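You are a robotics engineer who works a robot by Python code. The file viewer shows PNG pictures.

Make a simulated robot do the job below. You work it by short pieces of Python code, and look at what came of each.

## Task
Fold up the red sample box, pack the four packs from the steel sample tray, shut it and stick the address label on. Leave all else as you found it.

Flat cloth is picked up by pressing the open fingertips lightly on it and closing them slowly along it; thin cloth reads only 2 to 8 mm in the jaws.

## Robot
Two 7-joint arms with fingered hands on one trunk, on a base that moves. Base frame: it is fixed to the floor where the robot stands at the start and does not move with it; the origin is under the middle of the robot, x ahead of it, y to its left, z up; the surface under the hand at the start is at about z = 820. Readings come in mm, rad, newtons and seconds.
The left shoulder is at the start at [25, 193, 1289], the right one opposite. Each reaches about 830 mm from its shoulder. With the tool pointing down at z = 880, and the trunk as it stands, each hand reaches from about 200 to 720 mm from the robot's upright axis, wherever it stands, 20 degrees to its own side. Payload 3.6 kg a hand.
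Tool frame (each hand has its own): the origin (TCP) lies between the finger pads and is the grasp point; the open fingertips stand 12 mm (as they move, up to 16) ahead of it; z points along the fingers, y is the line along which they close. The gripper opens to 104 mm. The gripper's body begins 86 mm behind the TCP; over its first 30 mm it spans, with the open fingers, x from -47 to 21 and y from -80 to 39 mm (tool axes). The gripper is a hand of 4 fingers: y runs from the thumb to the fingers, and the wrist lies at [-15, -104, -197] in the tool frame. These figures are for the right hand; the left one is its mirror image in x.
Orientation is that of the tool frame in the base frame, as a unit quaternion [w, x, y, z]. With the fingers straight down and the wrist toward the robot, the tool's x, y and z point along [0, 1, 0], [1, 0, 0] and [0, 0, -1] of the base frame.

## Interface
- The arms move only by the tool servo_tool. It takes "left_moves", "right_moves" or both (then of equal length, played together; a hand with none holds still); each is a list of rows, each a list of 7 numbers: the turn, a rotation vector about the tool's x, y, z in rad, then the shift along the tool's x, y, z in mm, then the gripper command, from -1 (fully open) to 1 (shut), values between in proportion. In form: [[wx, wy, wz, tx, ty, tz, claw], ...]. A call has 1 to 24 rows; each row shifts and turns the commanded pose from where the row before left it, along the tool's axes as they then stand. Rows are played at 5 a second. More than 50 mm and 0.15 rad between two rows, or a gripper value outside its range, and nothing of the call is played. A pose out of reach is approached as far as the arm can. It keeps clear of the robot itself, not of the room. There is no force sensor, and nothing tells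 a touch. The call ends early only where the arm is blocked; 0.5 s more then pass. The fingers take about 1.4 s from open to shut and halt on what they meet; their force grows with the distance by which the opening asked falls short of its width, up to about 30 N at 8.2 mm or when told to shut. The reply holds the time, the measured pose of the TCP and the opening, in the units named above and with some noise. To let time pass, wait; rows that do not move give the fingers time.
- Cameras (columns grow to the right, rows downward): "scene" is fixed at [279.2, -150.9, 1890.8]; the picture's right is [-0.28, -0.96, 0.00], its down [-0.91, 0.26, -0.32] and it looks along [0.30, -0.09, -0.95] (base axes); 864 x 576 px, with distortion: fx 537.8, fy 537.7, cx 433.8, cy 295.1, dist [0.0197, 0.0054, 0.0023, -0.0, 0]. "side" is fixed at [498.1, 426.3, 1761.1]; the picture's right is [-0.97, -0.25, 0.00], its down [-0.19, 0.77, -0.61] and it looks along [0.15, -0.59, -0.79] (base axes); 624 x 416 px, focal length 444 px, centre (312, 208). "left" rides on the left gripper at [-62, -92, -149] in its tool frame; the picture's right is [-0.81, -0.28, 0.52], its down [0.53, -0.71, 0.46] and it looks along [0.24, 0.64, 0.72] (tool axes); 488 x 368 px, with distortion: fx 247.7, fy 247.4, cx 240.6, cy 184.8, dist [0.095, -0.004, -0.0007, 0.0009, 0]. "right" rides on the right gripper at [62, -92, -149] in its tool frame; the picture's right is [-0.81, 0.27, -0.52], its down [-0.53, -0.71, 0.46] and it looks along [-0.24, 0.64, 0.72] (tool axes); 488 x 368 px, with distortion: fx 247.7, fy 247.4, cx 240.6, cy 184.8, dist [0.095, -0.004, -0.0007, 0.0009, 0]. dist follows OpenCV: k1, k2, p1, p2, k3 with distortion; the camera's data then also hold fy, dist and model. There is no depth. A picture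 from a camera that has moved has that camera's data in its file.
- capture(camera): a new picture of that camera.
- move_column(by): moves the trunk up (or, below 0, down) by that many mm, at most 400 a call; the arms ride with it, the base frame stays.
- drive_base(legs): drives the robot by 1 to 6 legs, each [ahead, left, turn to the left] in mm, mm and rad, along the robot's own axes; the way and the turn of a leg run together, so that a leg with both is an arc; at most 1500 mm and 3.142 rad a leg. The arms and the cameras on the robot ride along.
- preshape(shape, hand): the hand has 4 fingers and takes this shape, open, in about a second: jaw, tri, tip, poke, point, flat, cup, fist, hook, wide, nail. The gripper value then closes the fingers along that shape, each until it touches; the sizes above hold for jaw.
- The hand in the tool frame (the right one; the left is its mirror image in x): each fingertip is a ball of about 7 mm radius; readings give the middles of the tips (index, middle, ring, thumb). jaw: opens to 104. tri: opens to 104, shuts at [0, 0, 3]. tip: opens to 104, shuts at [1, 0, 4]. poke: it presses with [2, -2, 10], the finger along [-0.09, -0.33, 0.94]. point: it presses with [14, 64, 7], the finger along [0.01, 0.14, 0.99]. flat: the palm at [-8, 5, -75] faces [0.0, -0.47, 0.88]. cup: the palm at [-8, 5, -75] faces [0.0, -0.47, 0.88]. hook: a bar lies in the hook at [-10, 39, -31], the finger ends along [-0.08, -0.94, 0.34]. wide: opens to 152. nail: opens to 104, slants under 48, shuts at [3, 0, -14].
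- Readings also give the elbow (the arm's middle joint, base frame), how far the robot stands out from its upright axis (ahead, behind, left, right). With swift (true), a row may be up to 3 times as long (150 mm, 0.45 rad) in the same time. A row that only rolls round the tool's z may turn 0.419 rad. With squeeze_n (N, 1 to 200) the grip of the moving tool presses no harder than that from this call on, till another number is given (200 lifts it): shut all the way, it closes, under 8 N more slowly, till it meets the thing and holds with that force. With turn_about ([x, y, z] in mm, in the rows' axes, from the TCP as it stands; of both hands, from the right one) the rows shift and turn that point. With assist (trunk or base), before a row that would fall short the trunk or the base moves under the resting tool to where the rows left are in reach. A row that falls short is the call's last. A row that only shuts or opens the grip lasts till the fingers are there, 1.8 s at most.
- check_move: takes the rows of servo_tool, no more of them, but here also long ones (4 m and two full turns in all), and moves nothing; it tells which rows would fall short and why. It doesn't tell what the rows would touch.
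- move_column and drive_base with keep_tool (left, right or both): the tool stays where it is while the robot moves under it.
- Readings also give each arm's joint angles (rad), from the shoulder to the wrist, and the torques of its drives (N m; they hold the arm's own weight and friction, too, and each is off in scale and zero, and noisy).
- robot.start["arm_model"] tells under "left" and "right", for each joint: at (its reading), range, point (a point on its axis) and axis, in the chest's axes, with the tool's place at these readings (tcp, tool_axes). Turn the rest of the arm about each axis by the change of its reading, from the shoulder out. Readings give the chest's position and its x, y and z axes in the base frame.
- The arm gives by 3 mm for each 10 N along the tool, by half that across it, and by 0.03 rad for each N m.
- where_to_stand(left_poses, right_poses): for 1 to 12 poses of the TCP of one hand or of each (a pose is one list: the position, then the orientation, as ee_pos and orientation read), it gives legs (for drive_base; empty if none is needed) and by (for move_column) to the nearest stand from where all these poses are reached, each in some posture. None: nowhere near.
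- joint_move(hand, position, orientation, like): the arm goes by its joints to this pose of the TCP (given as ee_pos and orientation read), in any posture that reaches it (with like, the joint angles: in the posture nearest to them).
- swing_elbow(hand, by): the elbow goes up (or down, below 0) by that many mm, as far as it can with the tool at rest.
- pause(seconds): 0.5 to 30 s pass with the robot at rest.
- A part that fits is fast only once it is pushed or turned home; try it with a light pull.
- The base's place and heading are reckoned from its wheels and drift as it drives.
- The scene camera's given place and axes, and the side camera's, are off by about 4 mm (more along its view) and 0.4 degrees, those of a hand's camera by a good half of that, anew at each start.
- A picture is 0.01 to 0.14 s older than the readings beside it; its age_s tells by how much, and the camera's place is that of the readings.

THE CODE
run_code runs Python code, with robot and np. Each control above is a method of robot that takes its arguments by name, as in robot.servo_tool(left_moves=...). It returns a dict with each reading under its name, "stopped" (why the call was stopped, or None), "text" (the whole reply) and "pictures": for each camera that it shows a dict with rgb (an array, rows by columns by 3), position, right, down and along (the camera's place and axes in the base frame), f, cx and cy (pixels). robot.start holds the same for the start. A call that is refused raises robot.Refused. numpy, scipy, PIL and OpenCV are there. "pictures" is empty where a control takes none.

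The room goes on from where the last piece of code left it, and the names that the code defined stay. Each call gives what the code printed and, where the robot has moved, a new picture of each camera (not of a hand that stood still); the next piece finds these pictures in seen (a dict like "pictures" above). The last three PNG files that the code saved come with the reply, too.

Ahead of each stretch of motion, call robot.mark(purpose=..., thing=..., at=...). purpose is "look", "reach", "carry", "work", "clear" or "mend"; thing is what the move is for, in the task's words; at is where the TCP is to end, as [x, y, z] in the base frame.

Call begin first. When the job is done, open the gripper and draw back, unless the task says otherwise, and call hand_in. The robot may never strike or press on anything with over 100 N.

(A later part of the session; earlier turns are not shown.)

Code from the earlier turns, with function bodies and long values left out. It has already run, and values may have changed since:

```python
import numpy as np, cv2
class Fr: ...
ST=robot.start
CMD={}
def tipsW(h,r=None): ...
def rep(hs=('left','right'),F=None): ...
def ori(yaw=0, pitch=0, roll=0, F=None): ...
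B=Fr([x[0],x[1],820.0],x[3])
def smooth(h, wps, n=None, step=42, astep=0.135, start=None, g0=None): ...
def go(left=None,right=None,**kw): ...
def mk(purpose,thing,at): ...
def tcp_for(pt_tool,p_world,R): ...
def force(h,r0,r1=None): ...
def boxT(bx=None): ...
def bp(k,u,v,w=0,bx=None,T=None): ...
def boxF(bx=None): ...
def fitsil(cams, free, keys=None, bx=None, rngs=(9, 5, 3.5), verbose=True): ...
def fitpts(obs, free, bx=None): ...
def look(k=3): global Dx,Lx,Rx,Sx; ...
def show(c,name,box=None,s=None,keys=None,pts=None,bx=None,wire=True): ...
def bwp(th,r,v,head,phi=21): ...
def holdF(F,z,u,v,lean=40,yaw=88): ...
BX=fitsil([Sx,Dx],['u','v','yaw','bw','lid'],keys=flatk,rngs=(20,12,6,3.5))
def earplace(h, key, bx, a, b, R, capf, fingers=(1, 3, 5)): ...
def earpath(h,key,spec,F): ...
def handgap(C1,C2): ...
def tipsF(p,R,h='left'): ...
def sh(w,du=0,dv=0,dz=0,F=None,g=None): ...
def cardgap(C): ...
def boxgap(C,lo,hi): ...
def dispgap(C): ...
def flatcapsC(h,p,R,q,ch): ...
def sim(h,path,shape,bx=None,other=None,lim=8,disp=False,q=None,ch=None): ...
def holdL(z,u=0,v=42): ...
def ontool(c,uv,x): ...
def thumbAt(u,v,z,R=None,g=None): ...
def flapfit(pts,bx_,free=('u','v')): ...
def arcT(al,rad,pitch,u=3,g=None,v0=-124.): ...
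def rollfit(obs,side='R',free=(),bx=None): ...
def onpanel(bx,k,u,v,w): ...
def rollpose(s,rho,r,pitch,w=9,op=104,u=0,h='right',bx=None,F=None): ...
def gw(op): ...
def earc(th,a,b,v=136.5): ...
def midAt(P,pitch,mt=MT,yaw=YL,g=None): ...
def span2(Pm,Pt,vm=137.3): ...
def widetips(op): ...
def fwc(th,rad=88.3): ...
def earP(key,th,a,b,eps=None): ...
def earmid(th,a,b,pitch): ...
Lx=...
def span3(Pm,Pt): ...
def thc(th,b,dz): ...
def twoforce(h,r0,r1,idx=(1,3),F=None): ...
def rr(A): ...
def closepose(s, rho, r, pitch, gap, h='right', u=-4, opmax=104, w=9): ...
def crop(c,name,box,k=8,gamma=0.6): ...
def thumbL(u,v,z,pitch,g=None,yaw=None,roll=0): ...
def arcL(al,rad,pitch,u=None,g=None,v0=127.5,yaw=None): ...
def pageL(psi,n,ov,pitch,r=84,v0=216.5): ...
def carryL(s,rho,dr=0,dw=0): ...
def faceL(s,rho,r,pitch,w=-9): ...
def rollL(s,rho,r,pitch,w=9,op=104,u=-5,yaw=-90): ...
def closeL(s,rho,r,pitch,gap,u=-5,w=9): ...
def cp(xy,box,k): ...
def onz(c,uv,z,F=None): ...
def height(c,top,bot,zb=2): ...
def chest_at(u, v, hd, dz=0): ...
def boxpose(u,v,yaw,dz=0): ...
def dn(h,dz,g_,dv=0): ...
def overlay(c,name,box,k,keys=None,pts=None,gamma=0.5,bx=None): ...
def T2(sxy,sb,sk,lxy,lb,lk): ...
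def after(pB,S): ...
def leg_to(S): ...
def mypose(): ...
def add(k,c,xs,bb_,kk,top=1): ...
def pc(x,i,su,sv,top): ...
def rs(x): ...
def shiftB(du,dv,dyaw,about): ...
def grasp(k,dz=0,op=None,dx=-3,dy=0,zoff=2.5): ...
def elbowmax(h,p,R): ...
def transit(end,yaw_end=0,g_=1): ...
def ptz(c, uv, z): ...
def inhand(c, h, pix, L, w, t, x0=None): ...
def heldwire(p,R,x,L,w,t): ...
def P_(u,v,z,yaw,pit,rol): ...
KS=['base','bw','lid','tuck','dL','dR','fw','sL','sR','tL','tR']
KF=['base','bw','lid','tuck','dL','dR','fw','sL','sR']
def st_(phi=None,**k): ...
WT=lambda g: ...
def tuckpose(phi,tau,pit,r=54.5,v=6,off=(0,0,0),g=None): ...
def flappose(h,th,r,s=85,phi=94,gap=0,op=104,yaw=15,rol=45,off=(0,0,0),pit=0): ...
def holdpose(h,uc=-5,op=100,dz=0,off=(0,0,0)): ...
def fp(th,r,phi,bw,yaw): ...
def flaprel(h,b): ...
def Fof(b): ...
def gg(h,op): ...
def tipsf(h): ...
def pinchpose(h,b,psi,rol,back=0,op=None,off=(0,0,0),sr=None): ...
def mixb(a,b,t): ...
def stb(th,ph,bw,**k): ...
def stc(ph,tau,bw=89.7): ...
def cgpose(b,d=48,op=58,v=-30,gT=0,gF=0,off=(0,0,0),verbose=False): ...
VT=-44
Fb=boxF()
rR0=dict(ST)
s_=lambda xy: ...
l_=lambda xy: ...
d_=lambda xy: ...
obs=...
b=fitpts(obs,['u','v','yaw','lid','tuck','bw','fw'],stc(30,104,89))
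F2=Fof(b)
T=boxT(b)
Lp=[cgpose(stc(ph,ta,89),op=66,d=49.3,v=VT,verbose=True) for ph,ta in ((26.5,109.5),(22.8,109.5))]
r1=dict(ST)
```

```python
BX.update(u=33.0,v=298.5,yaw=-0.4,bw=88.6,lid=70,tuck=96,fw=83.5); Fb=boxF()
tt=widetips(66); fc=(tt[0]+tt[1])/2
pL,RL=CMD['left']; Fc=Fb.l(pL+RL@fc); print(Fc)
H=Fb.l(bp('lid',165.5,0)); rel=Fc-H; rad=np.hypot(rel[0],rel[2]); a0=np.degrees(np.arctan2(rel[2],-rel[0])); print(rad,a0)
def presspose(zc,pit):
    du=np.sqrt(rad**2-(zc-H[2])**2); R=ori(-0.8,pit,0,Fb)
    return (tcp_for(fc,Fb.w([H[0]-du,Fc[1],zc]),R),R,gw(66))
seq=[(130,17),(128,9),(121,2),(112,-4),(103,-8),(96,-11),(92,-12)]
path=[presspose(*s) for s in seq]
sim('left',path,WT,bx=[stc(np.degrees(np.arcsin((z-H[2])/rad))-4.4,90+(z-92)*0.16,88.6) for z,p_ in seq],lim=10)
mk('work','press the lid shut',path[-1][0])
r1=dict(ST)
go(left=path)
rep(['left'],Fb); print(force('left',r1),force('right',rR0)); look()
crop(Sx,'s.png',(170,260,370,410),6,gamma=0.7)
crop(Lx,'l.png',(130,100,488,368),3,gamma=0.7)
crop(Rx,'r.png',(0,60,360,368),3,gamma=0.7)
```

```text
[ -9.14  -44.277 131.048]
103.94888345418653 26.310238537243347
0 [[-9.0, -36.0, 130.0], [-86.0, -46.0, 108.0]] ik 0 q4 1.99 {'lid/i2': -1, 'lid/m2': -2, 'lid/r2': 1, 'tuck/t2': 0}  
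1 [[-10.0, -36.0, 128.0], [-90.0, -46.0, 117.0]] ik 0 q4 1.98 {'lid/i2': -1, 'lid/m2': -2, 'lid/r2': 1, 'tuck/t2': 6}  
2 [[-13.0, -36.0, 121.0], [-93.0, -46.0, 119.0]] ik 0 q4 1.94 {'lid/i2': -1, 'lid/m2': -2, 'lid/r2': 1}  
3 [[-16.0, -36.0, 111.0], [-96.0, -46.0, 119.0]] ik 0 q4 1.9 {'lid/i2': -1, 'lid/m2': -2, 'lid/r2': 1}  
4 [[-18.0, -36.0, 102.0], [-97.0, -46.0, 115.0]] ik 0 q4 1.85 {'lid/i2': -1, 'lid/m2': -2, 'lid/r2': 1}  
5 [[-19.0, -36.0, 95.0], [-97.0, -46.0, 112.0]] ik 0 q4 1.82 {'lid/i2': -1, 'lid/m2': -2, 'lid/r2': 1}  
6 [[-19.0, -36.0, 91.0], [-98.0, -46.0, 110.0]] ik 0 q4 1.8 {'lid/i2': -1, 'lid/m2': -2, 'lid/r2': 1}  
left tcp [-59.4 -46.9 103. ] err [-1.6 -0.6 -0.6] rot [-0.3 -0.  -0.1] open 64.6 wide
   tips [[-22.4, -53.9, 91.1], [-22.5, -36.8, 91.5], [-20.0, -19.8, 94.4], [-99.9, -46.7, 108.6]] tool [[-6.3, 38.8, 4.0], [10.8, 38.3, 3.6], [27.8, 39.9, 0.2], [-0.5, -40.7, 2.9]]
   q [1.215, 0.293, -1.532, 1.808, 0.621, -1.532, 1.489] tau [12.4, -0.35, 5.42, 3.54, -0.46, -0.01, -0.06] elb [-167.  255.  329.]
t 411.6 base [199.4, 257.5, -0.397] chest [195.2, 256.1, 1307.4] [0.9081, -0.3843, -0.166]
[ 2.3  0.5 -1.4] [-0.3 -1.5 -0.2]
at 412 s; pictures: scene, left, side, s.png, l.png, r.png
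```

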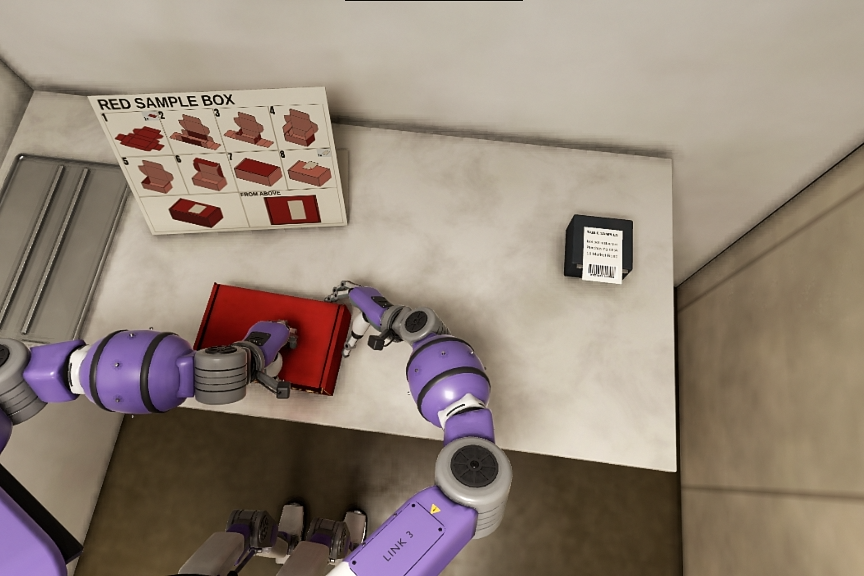

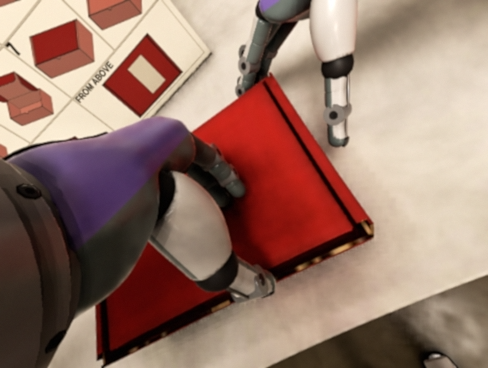

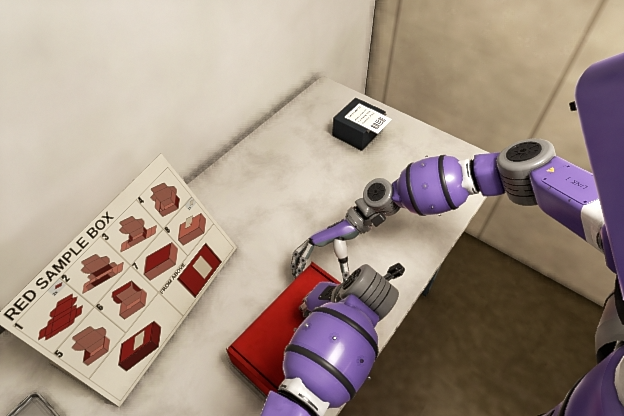

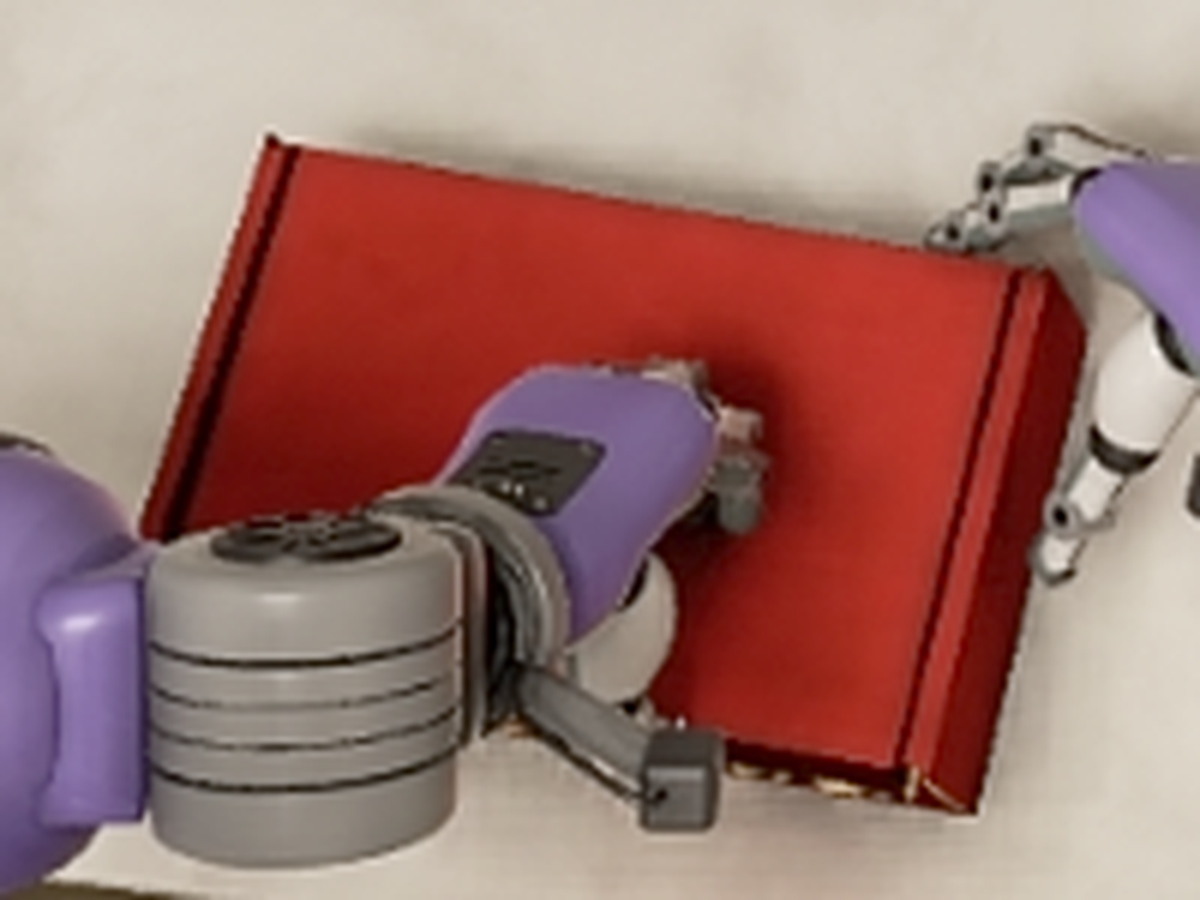

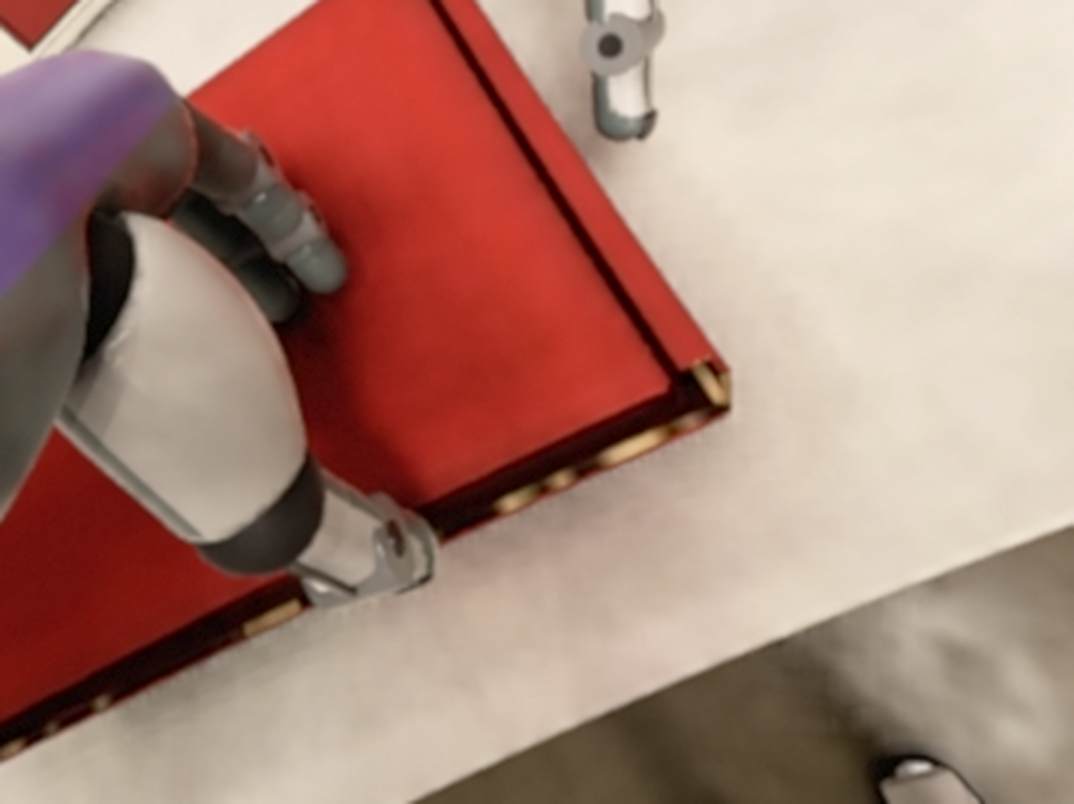

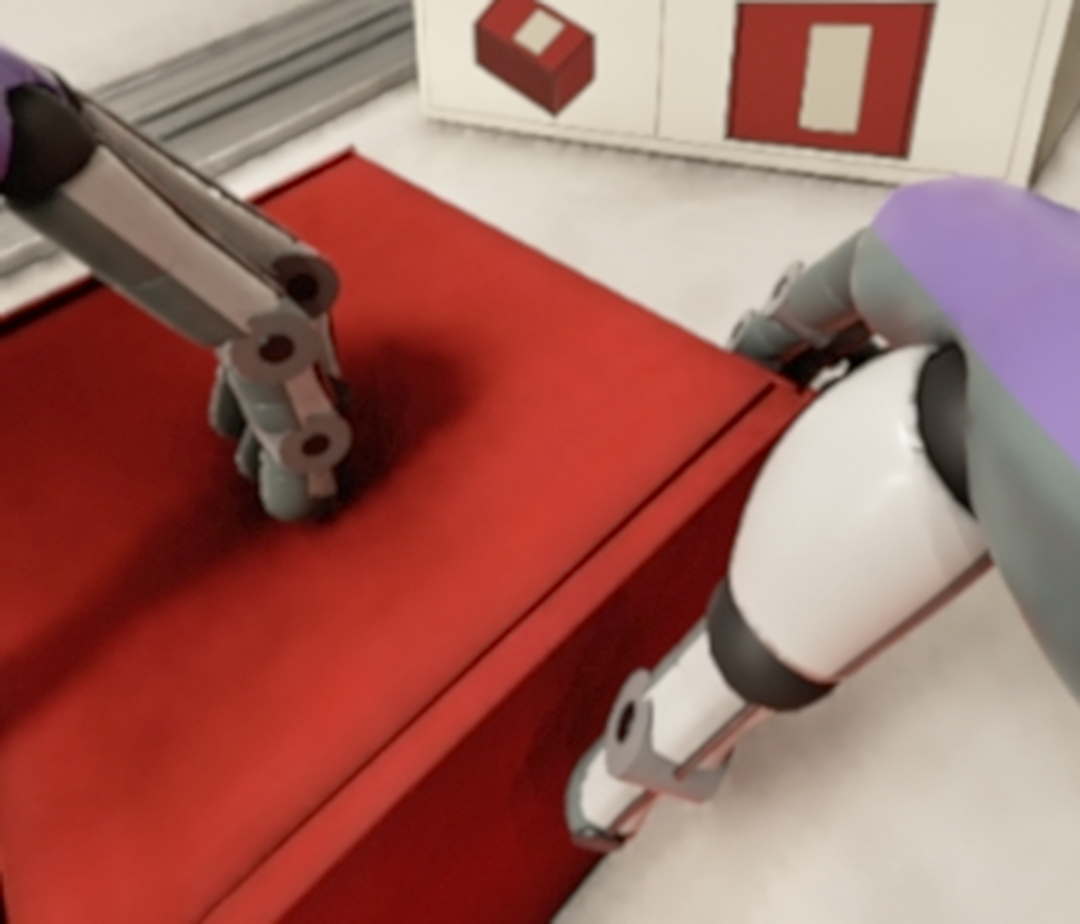

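```python
look()
rep(['left','right'],boxF())
print(BX)
print(mypose())
crop(Sx,'a.png',(170,260,370,410),5)
crop(Dx,'b.png',(0,0,624,416),2)
crop(Lx,'c.png',(0,0,488,368),2)
```

```text
left tcp [-59.4 -46.9 103. ] err [-1.6 -0.6 -0.6] rot [-0.3 -0.  -0.1] open 64.6 wide
   tips [[-22.4, -53.9, 91.1], [-22.5, -36.8, 91.5], [-20.0, -19.8, 94.4], [-99.9, -46.7, 108.6]] tool [[-6.3, 38.8, 4.0], [10.8, 38.3, 3.6], [27.8, 39.9, 0.2], [-0.5, -40.7, 2.9]]
   q [1.215, 0.293, -1.532, 1.808, 0.621, -1.532, 1.489] tau [12.4, -0.35, 5.42, 3.54, -0.46, -0.01, -0.06] elb [-167.  255.  329.]
right tcp [  34.7 -122.3   63.9] err [-0.1 -1.3 -0.1] rot [0.2 0.1 0.1] open 101.0 jaw
   tips [[77.9, -93.4, 64.1], [89.9, -101.8, 53.4], [98.1, -115.5, 44.5], [-20.4, -147.0, 62.3]] tool [[5.7, 51.4, 5.3], [-10.9, 58.7, 4.1], [-28.5, 60.3, -0.6], [-0.3, -60.3, 1.9]]
   q [1.159, 0.771, -1.588, 1.178, -0.559, 0.585, 2.506] tau [15.67, 3.74, 5.68, 1.74, 0.6, 0.13, -0.03] elb [-225. -387.  352.]
t 411.6 base [199.4, 257.5, -0.397] chest [195.2, 256.1, 1307.4] [0.9081, -0.3843, -0.166]
{'fw': 83.5, 'bw': 88.6, 'lid': 70, 'tuck': 96, 'efL': 90, 'ebL': 90, 'dL': 90, 'sL': 90, 'tL': 90, 'iL': 90, 'efR': 90, 'ebR': 90, 'dR': 90, 'sR': 90, 'tR': 90, 'iR': 90, 'u': 33.0, 'v': 298.5, 'yaw': -0.4, 'z': 1.5, 'tilt': 0, 'roll': 0}
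(np.float64(-415.2), np.float64(302.8), np.float64(0.3))
at 412 s; pictures: a.png, b.png, c.png
```

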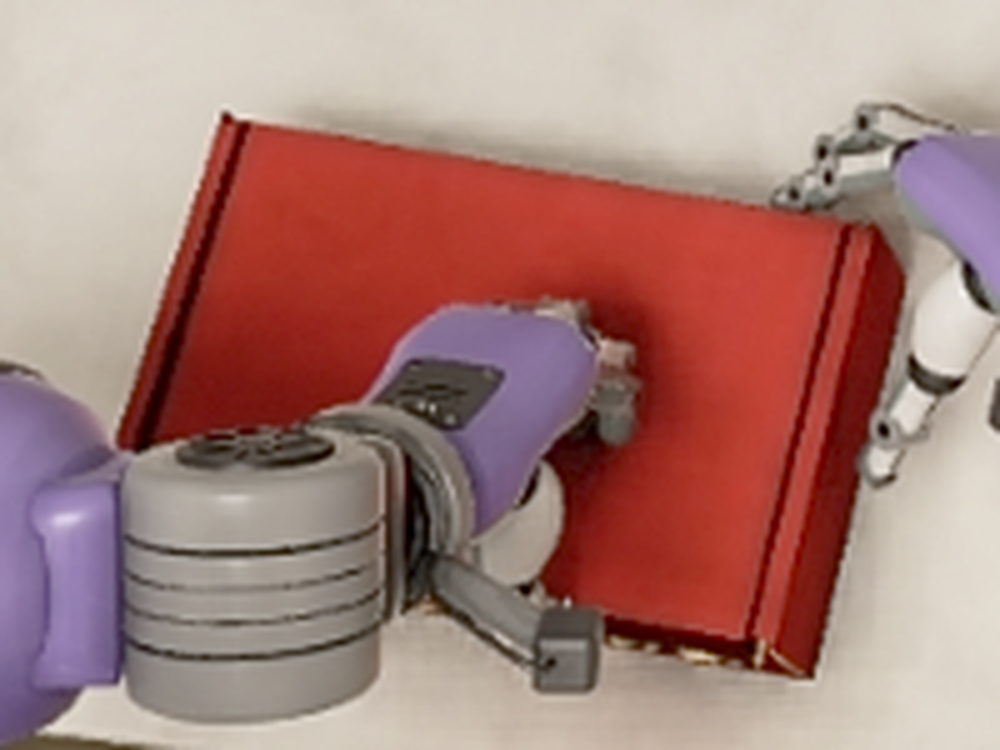

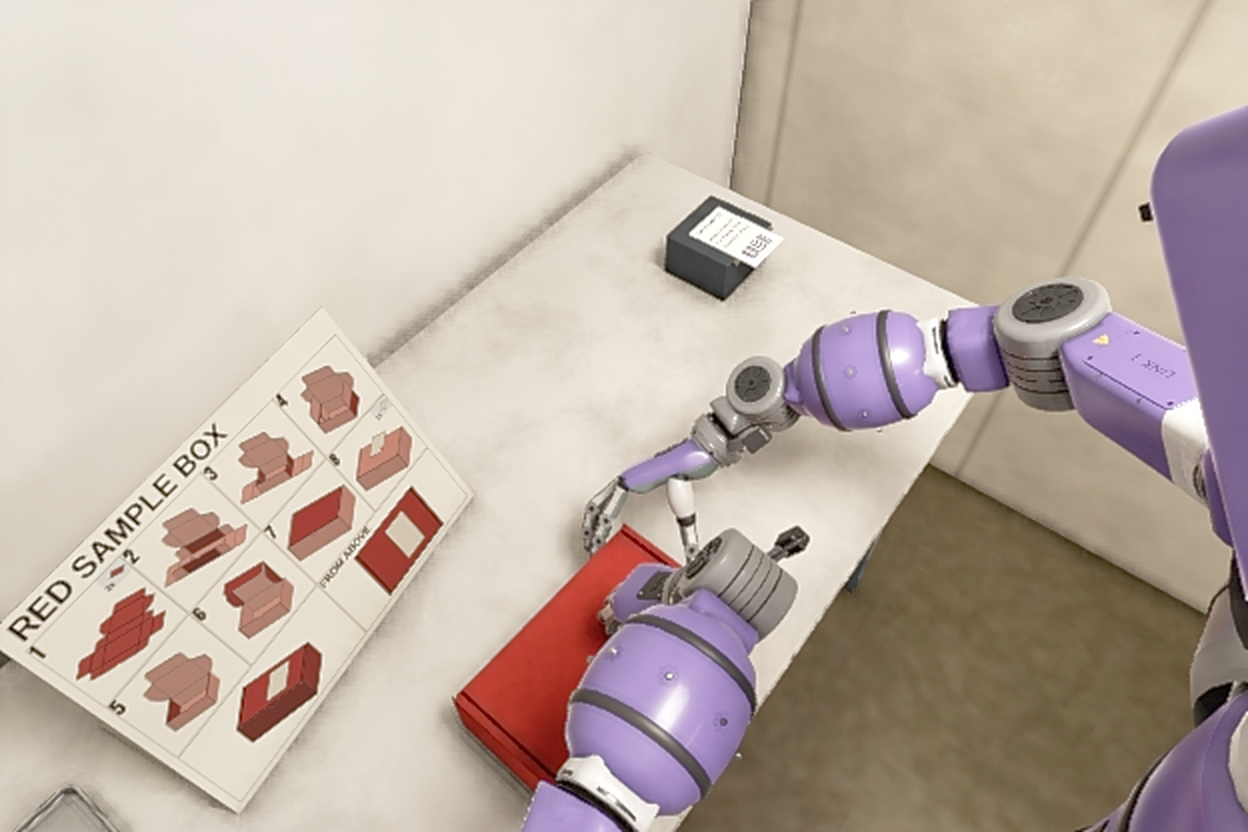

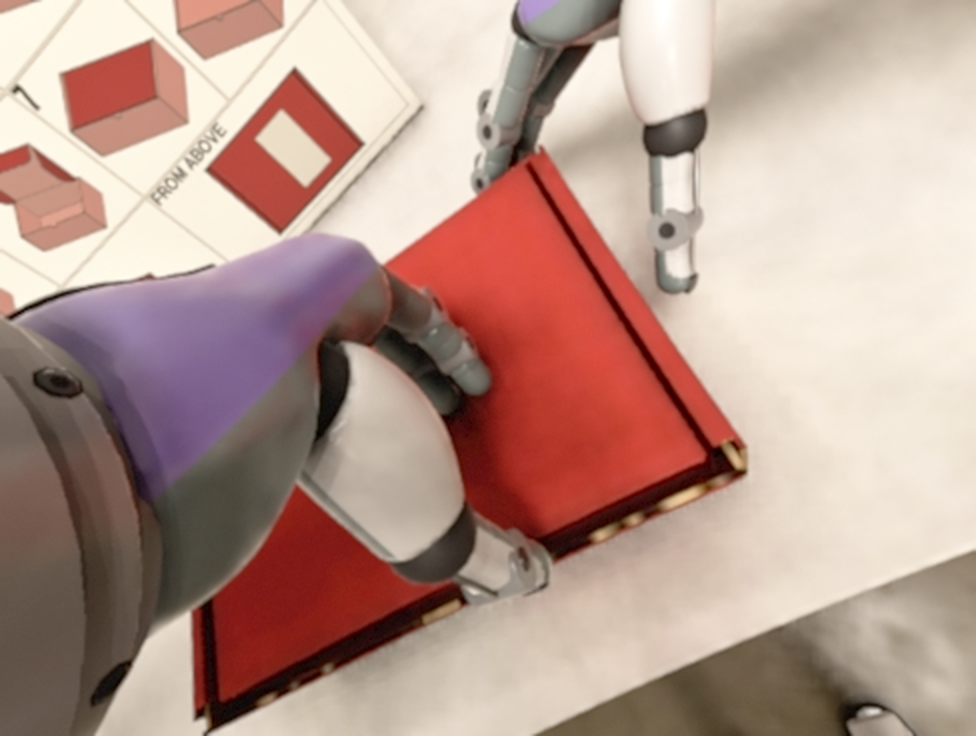

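```python
crop(Lx,'a.png',(0,0,230,150),6,1.0)
crop(Rx,'b.png',(0,0,488,368),2)
crop(Sx,'c.png',(0,0,864,576),1.5 if False else 2)
```

```text
at 412 s; pictures: a.png, b.png, c.png
```

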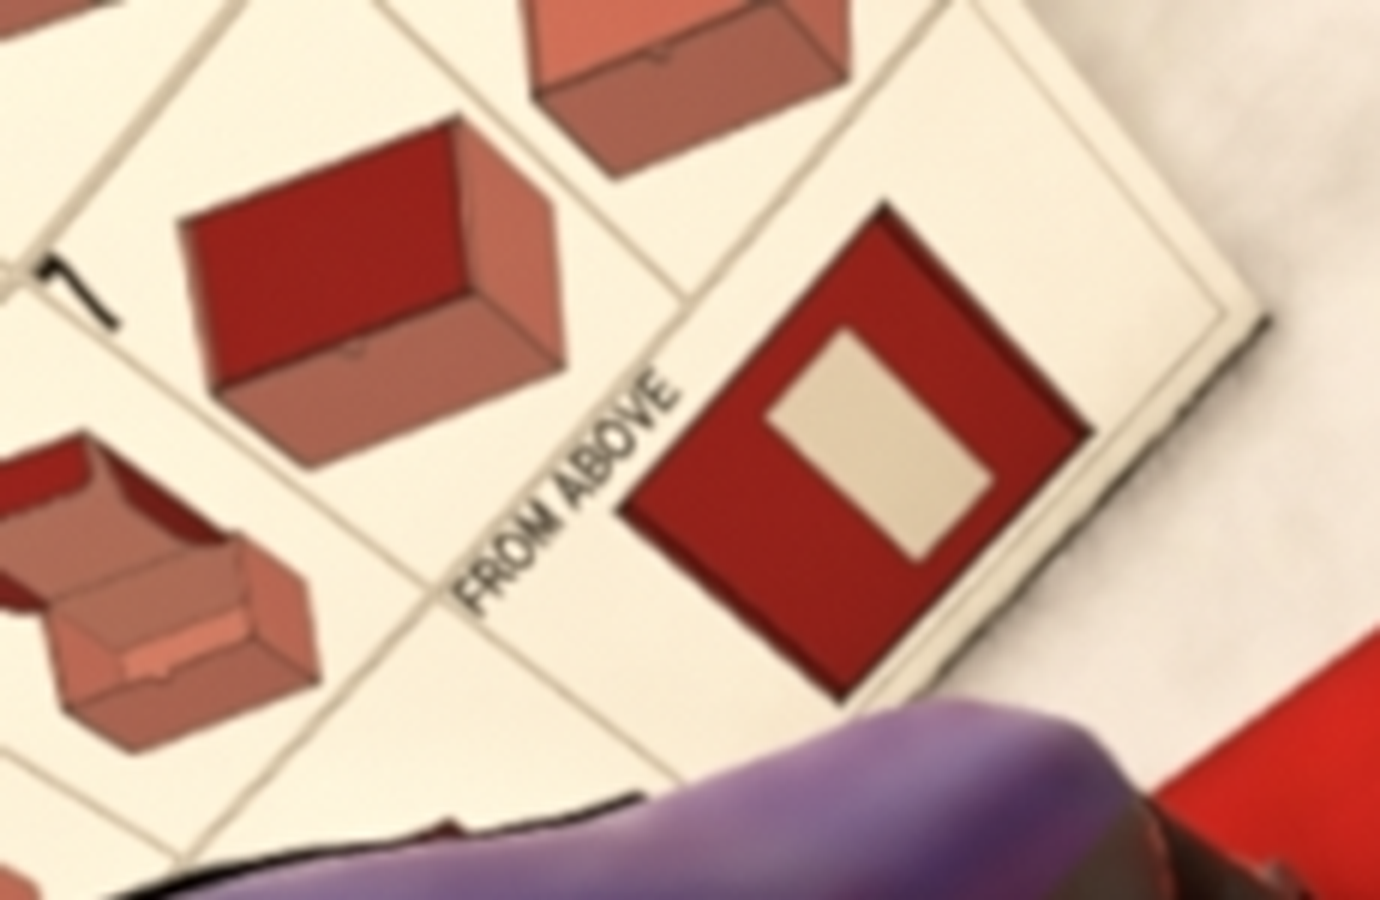

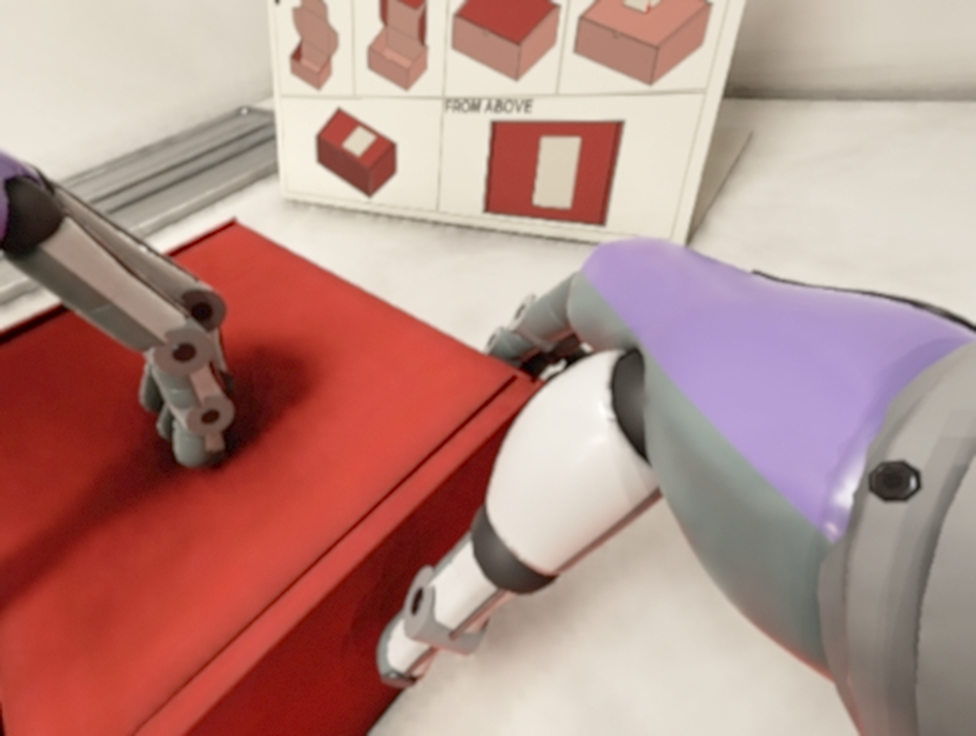

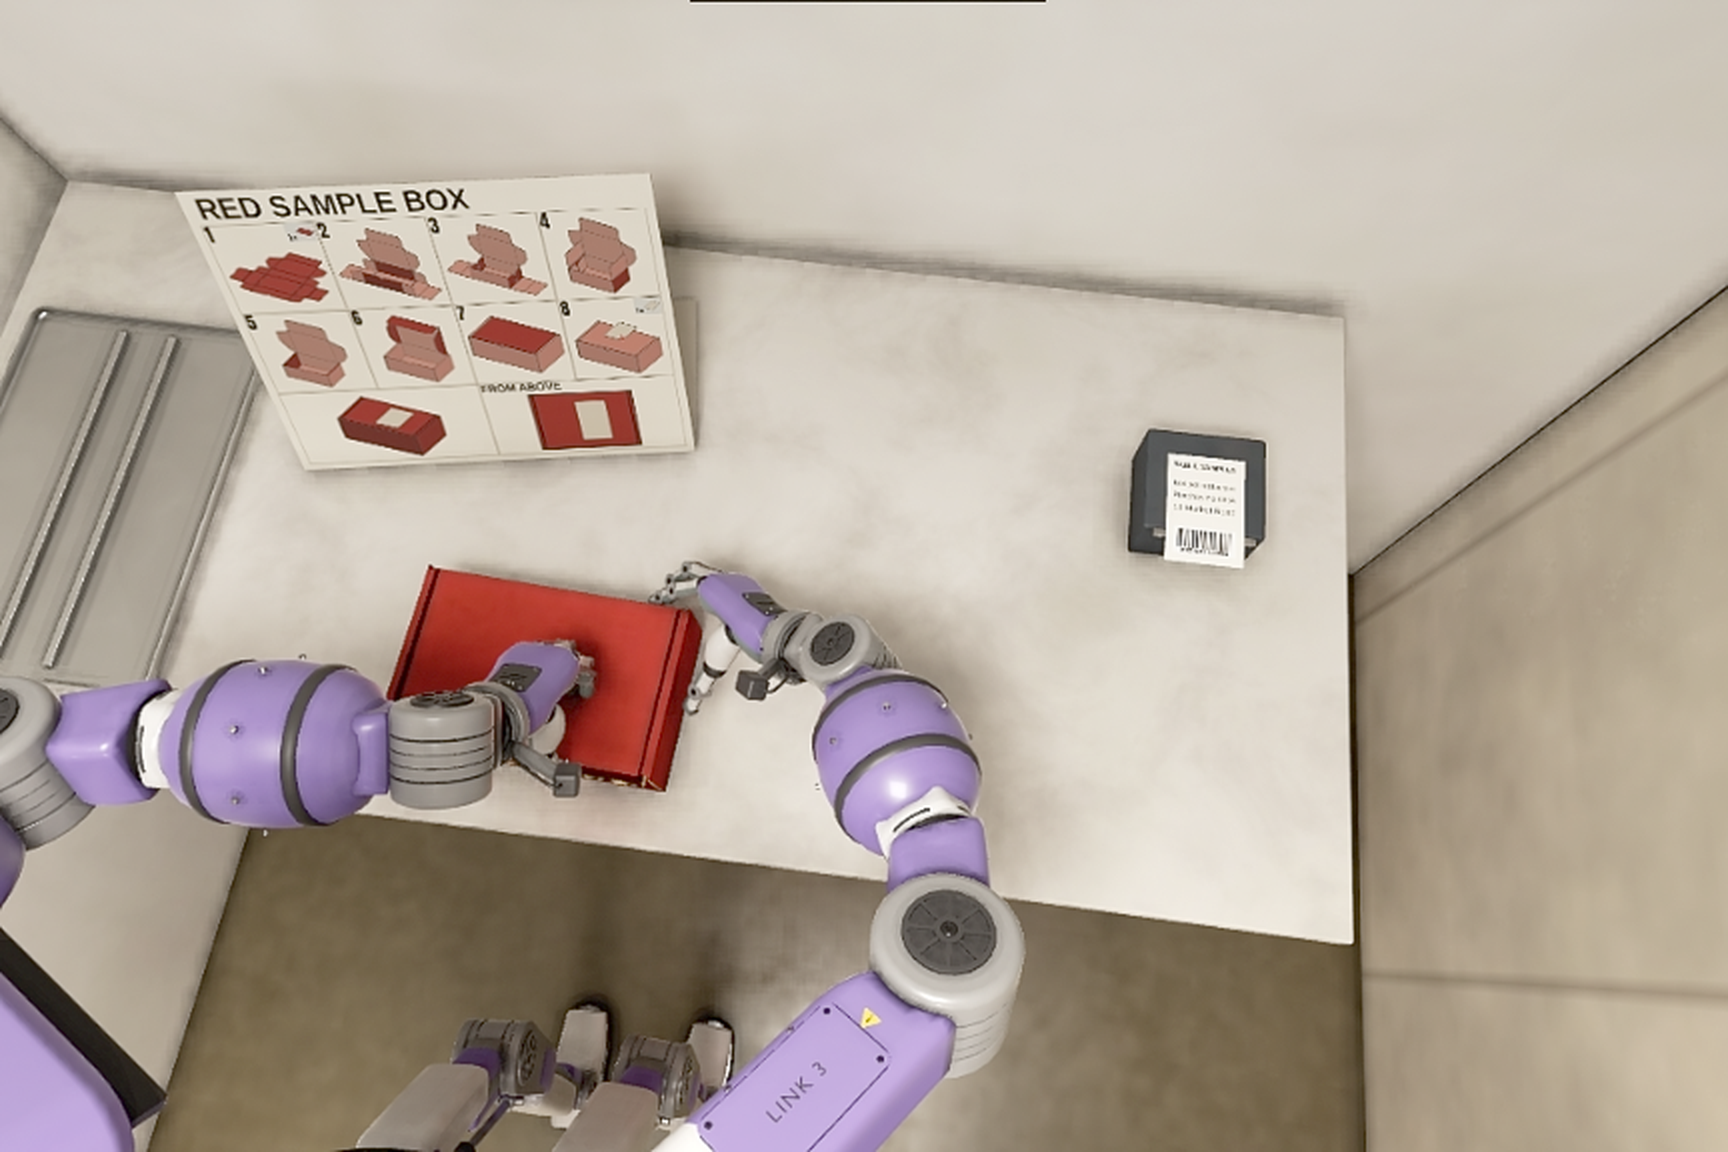

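```python
import cv2
def rayN(c,uv):
    # normalised undistorted coords
    K=np.array([[c['f'],0,c['cx']],[0,c.get('fy',c['f']),c['cy']],[0,0,1]],float)
    d=np.array(c.get('dist',[0,0,0,0,0]),float)
    return cv2.undistortPoints(np.array(uv,float).reshape(-1,1,2),K,d).reshape(-1,2)
try:
    print(Lx.keys())
except Exception as e: print(type(Lx),e)
bxp=np.array([cp(p,np.array((0,0,230,150)),6) for p in [(617,511),(886,202),(1094,432),(840,704)]])
lbp=np.array([cp(p,np.array((0,0,230,150)),6) for p in [(766,415),(845,326),(995,480),(918,563)]])
H=cv2.getPerspectiveTransform(rayN(Lx,bxp).astype(np.float32),np.array([[0,0],[1,0],[1,1],[0,1]],np.float32))
q=cv2.perspectiveTransform(rayN(Lx,lbp).reshape(-1,1,2),H).reshape(-1,2)
print(q,q.mean(0))
BX.update(lid=91,tuck=88)
for k in ['lid','bw','fw','sL','sR','tL','tR']:
    pass
print(KF,KS)
show(Sx,'a.png',(170,260,370,410),5)
show(Lx,'b.png',(0,0,488,368),3)
show(Rx,'c.png',(0,0,488,368),3)
```

```text
dict_keys(['position', 'right', 'down', 'along', 'f', 'cx', 'cy', 'fy', 'dist', 'model', 'age_s', 'rgb'])
[[0.433 0.146]
 [0.726 0.149]
 [0.728 0.855]
 [0.429 0.854]] [0.579 0.501]
['base', 'bw', 'lid', 'tuck', 'dL', 'dR', 'fw', 'sL', 'sR'] ['base', 'bw', 'lid', 'tuck', 'dL', 'dR', 'fw', 'sL', 'sR', 'tL', 'tR']
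at 412 s; pictures: a.png, b.png, c.png
```

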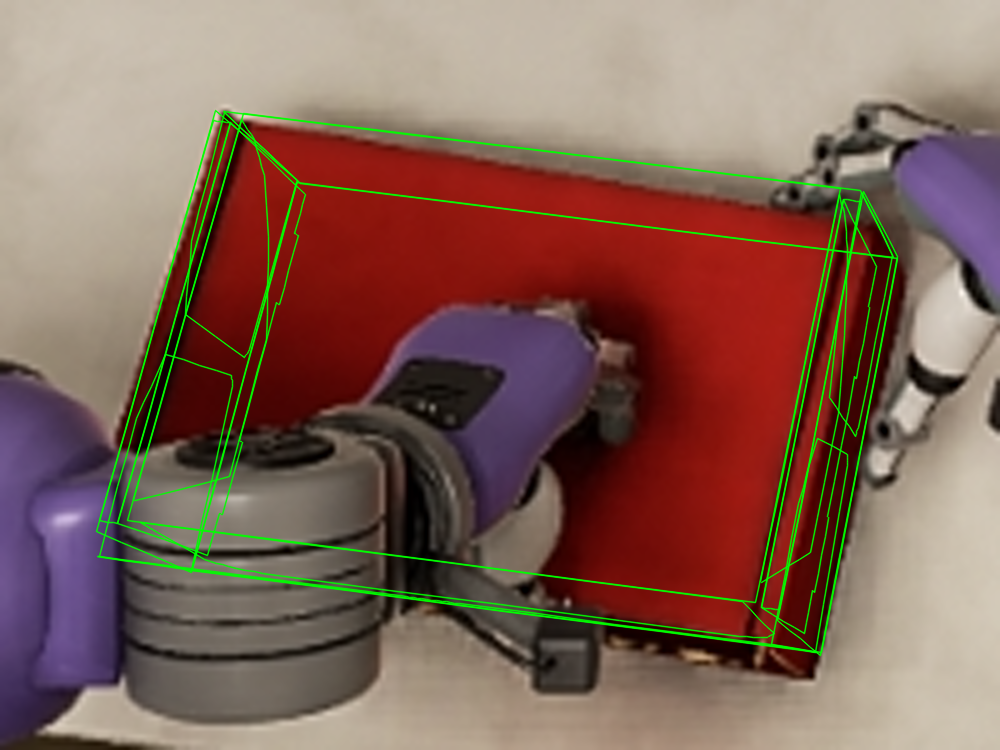

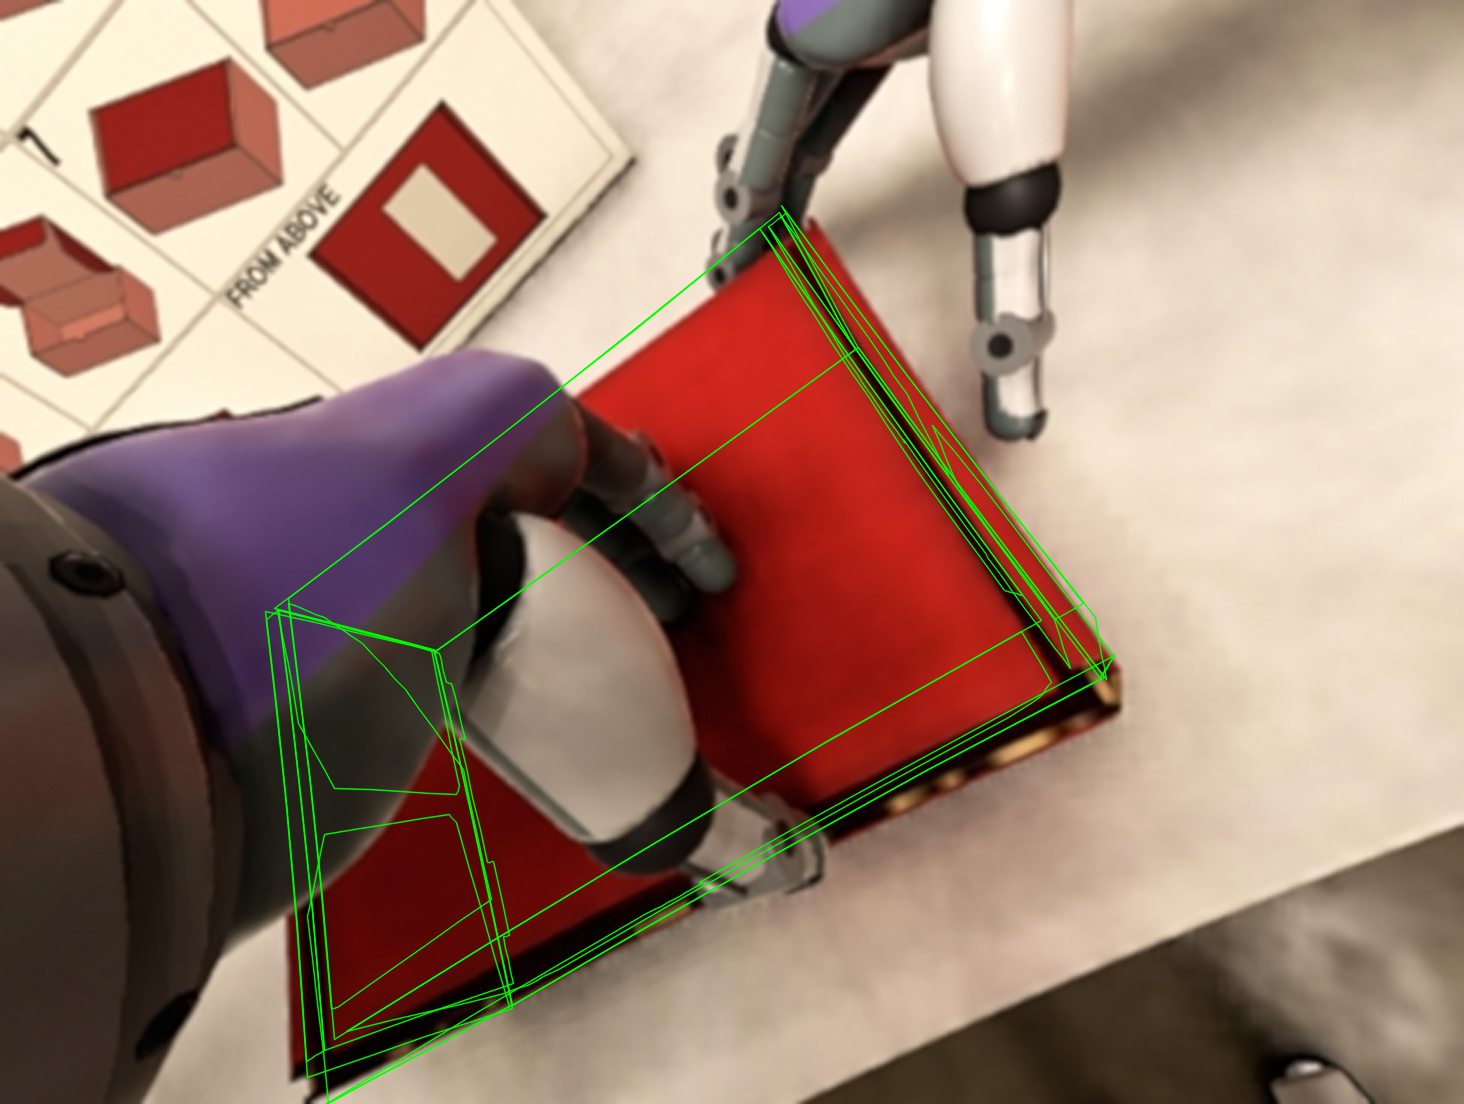

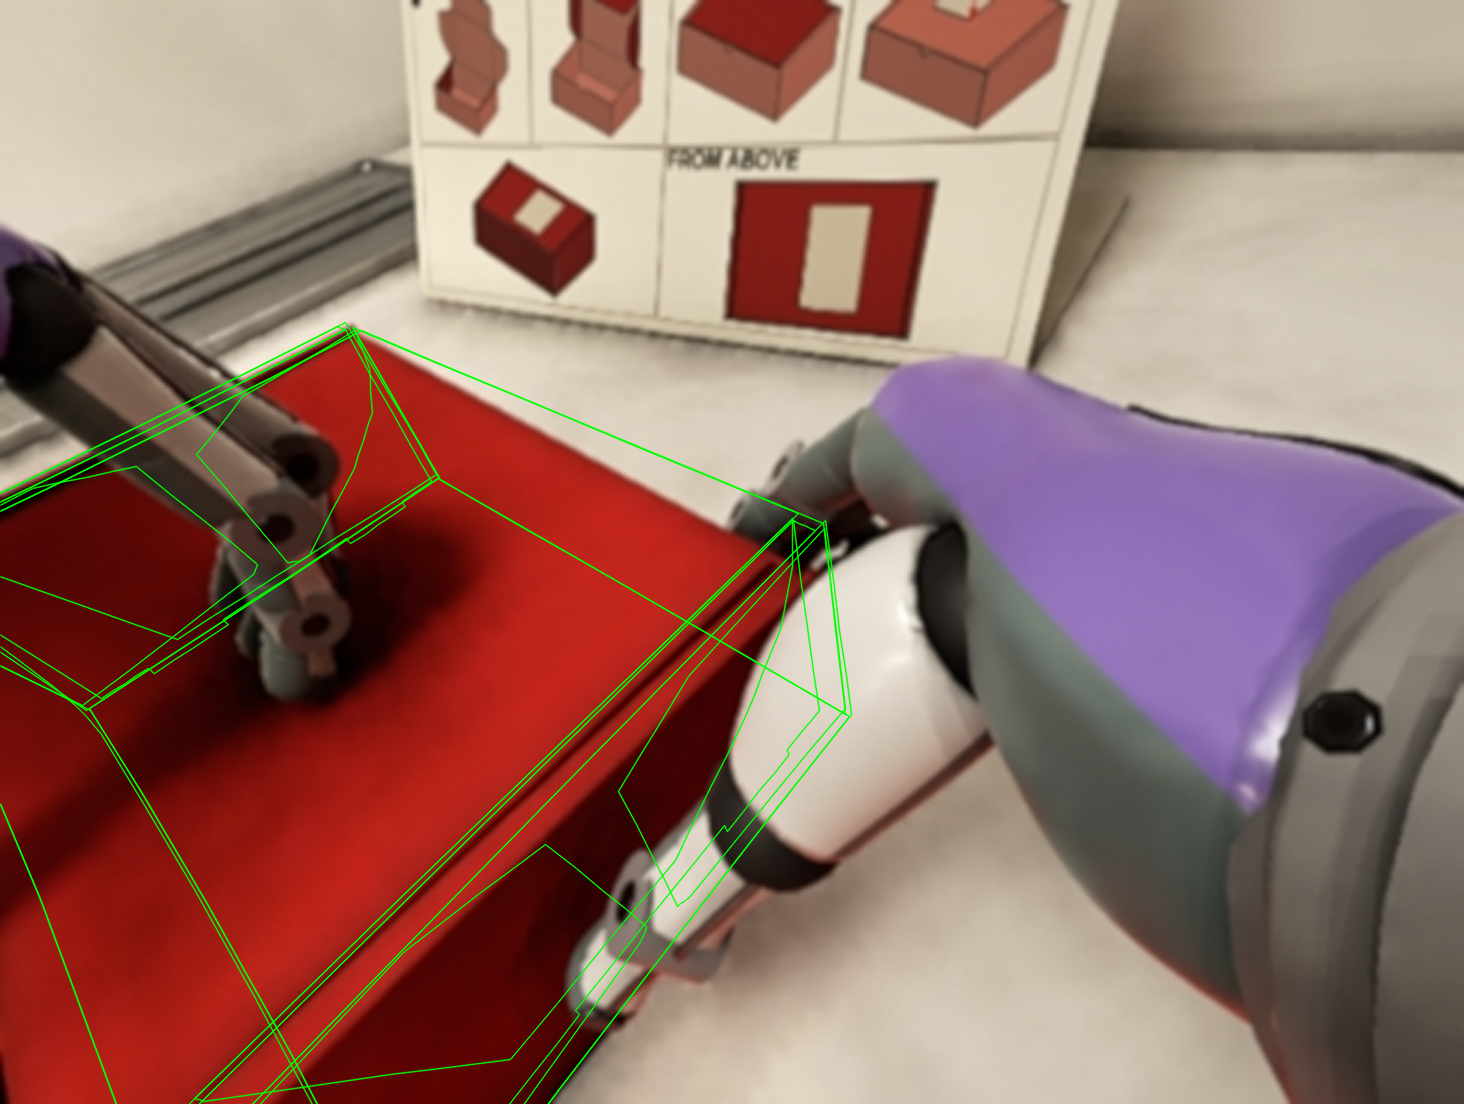

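```python
b0=dict(BX); b0.update(yaw=-3.5,u=28)
r=fitsil([Sx,Dx,Lx,Rx],['u','v','yaw'],KS,b0)
print(r)
for c in ([Sx,Dx],[Lx,Rx]):
    print(fitsil(c,['u','v','yaw'],KS,b0,verbose=False))
```

```text
{'u': (25.1, 0.2), 'v': (297.1, 0.1), 'yaw': (-3.0, 0.1)} n [120, 99, 87, 116] rms 0.79
{'fw': 83.5, 'bw': 88.6, 'lid': 91, 'tuck': 88, 'efL': 90, 'ebL': 90, 'dL': 90, 'sL': 90, 'tL': 90, 'iL': 90, 'efR': 90, 'ebR': 90, 'dR': 90, 'sR': 90, 'tR': 90, 'iR': 90, 'u': 25.076632982623863, 'v': 297.1389763424417, 'yaw': -2.994242318995164, 'z': 1.5, 'tilt': 0, 'roll': 0}
{'fw': 83.5, 'bw': 88.6, 'lid': 91, 'tuck': 88, 'efL': 90, 'ebL': 90, 'dL': 90, 'sL': 90, 'tL': 90, 'iL': 90, 'efR': 90, 'ebR': 90, 'dR': 90, 'sR': 90, 'tR': 90, 'iR': 90, 'u': 25.949465477955933, 'v': 297.9634291326346, 'yaw': -2.4409052150892645, 'z': 1.5, 'tilt': 0, 'roll': 0}
{'fw': 83.5, 'bw': 88.6, 'lid': 91, 'tuck': 88, 'efL': 90, 'ebL': 90, 'dL': 90, 'sL': 90, 'tL': 90, 'iL': 90, 'efR': 90, 'ebR': 90, 'dR': 90, 'sR': 90, 'tR': 90, 'iR': 90, 'u': 24.39489936762778, 'v': 297.0668389957581, 'yaw': -3.3573910423175852, 'z': 1.5, 'tilt': 0, 'roll': 0}
at 412 s; pictures: none, as the robot has not moved
```

```python
BX.update(u=24.6,v=297.1,yaw=-3.2)
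r=fitsil([Sx,Dx,Lx,Rx],['u','v','yaw','fw','bw','lid'],KS,dict(BX))
show(Sx,'a.png',(170,260,370,410),5)
show(Lx,'b.png',(60,40,420,368),4)
show(Rx,'c.png',(0,80,330,368),4)
print(bp('lid',327,0,0), bp('lid',165.5,0,0), boxF().l(B.w(bp('lid',327,0,0))) )
```

```text
{'u': (27.5, 0.4), 'v': (297.0, 0.1), 'yaw': (-3.2, 0.1), 'fw': (84.4, 0.9), 'bw': (90.6, 0.3), 'lid': (86.8, 0.4)} n [123, 103, 94, 135] rms 0.74
[532.432 114.456 906.103] [677.306  43.094 904.975] [ 517.236 -154.011  906.103]
at 412 s; pictures: a.png, b.png, c.png
```

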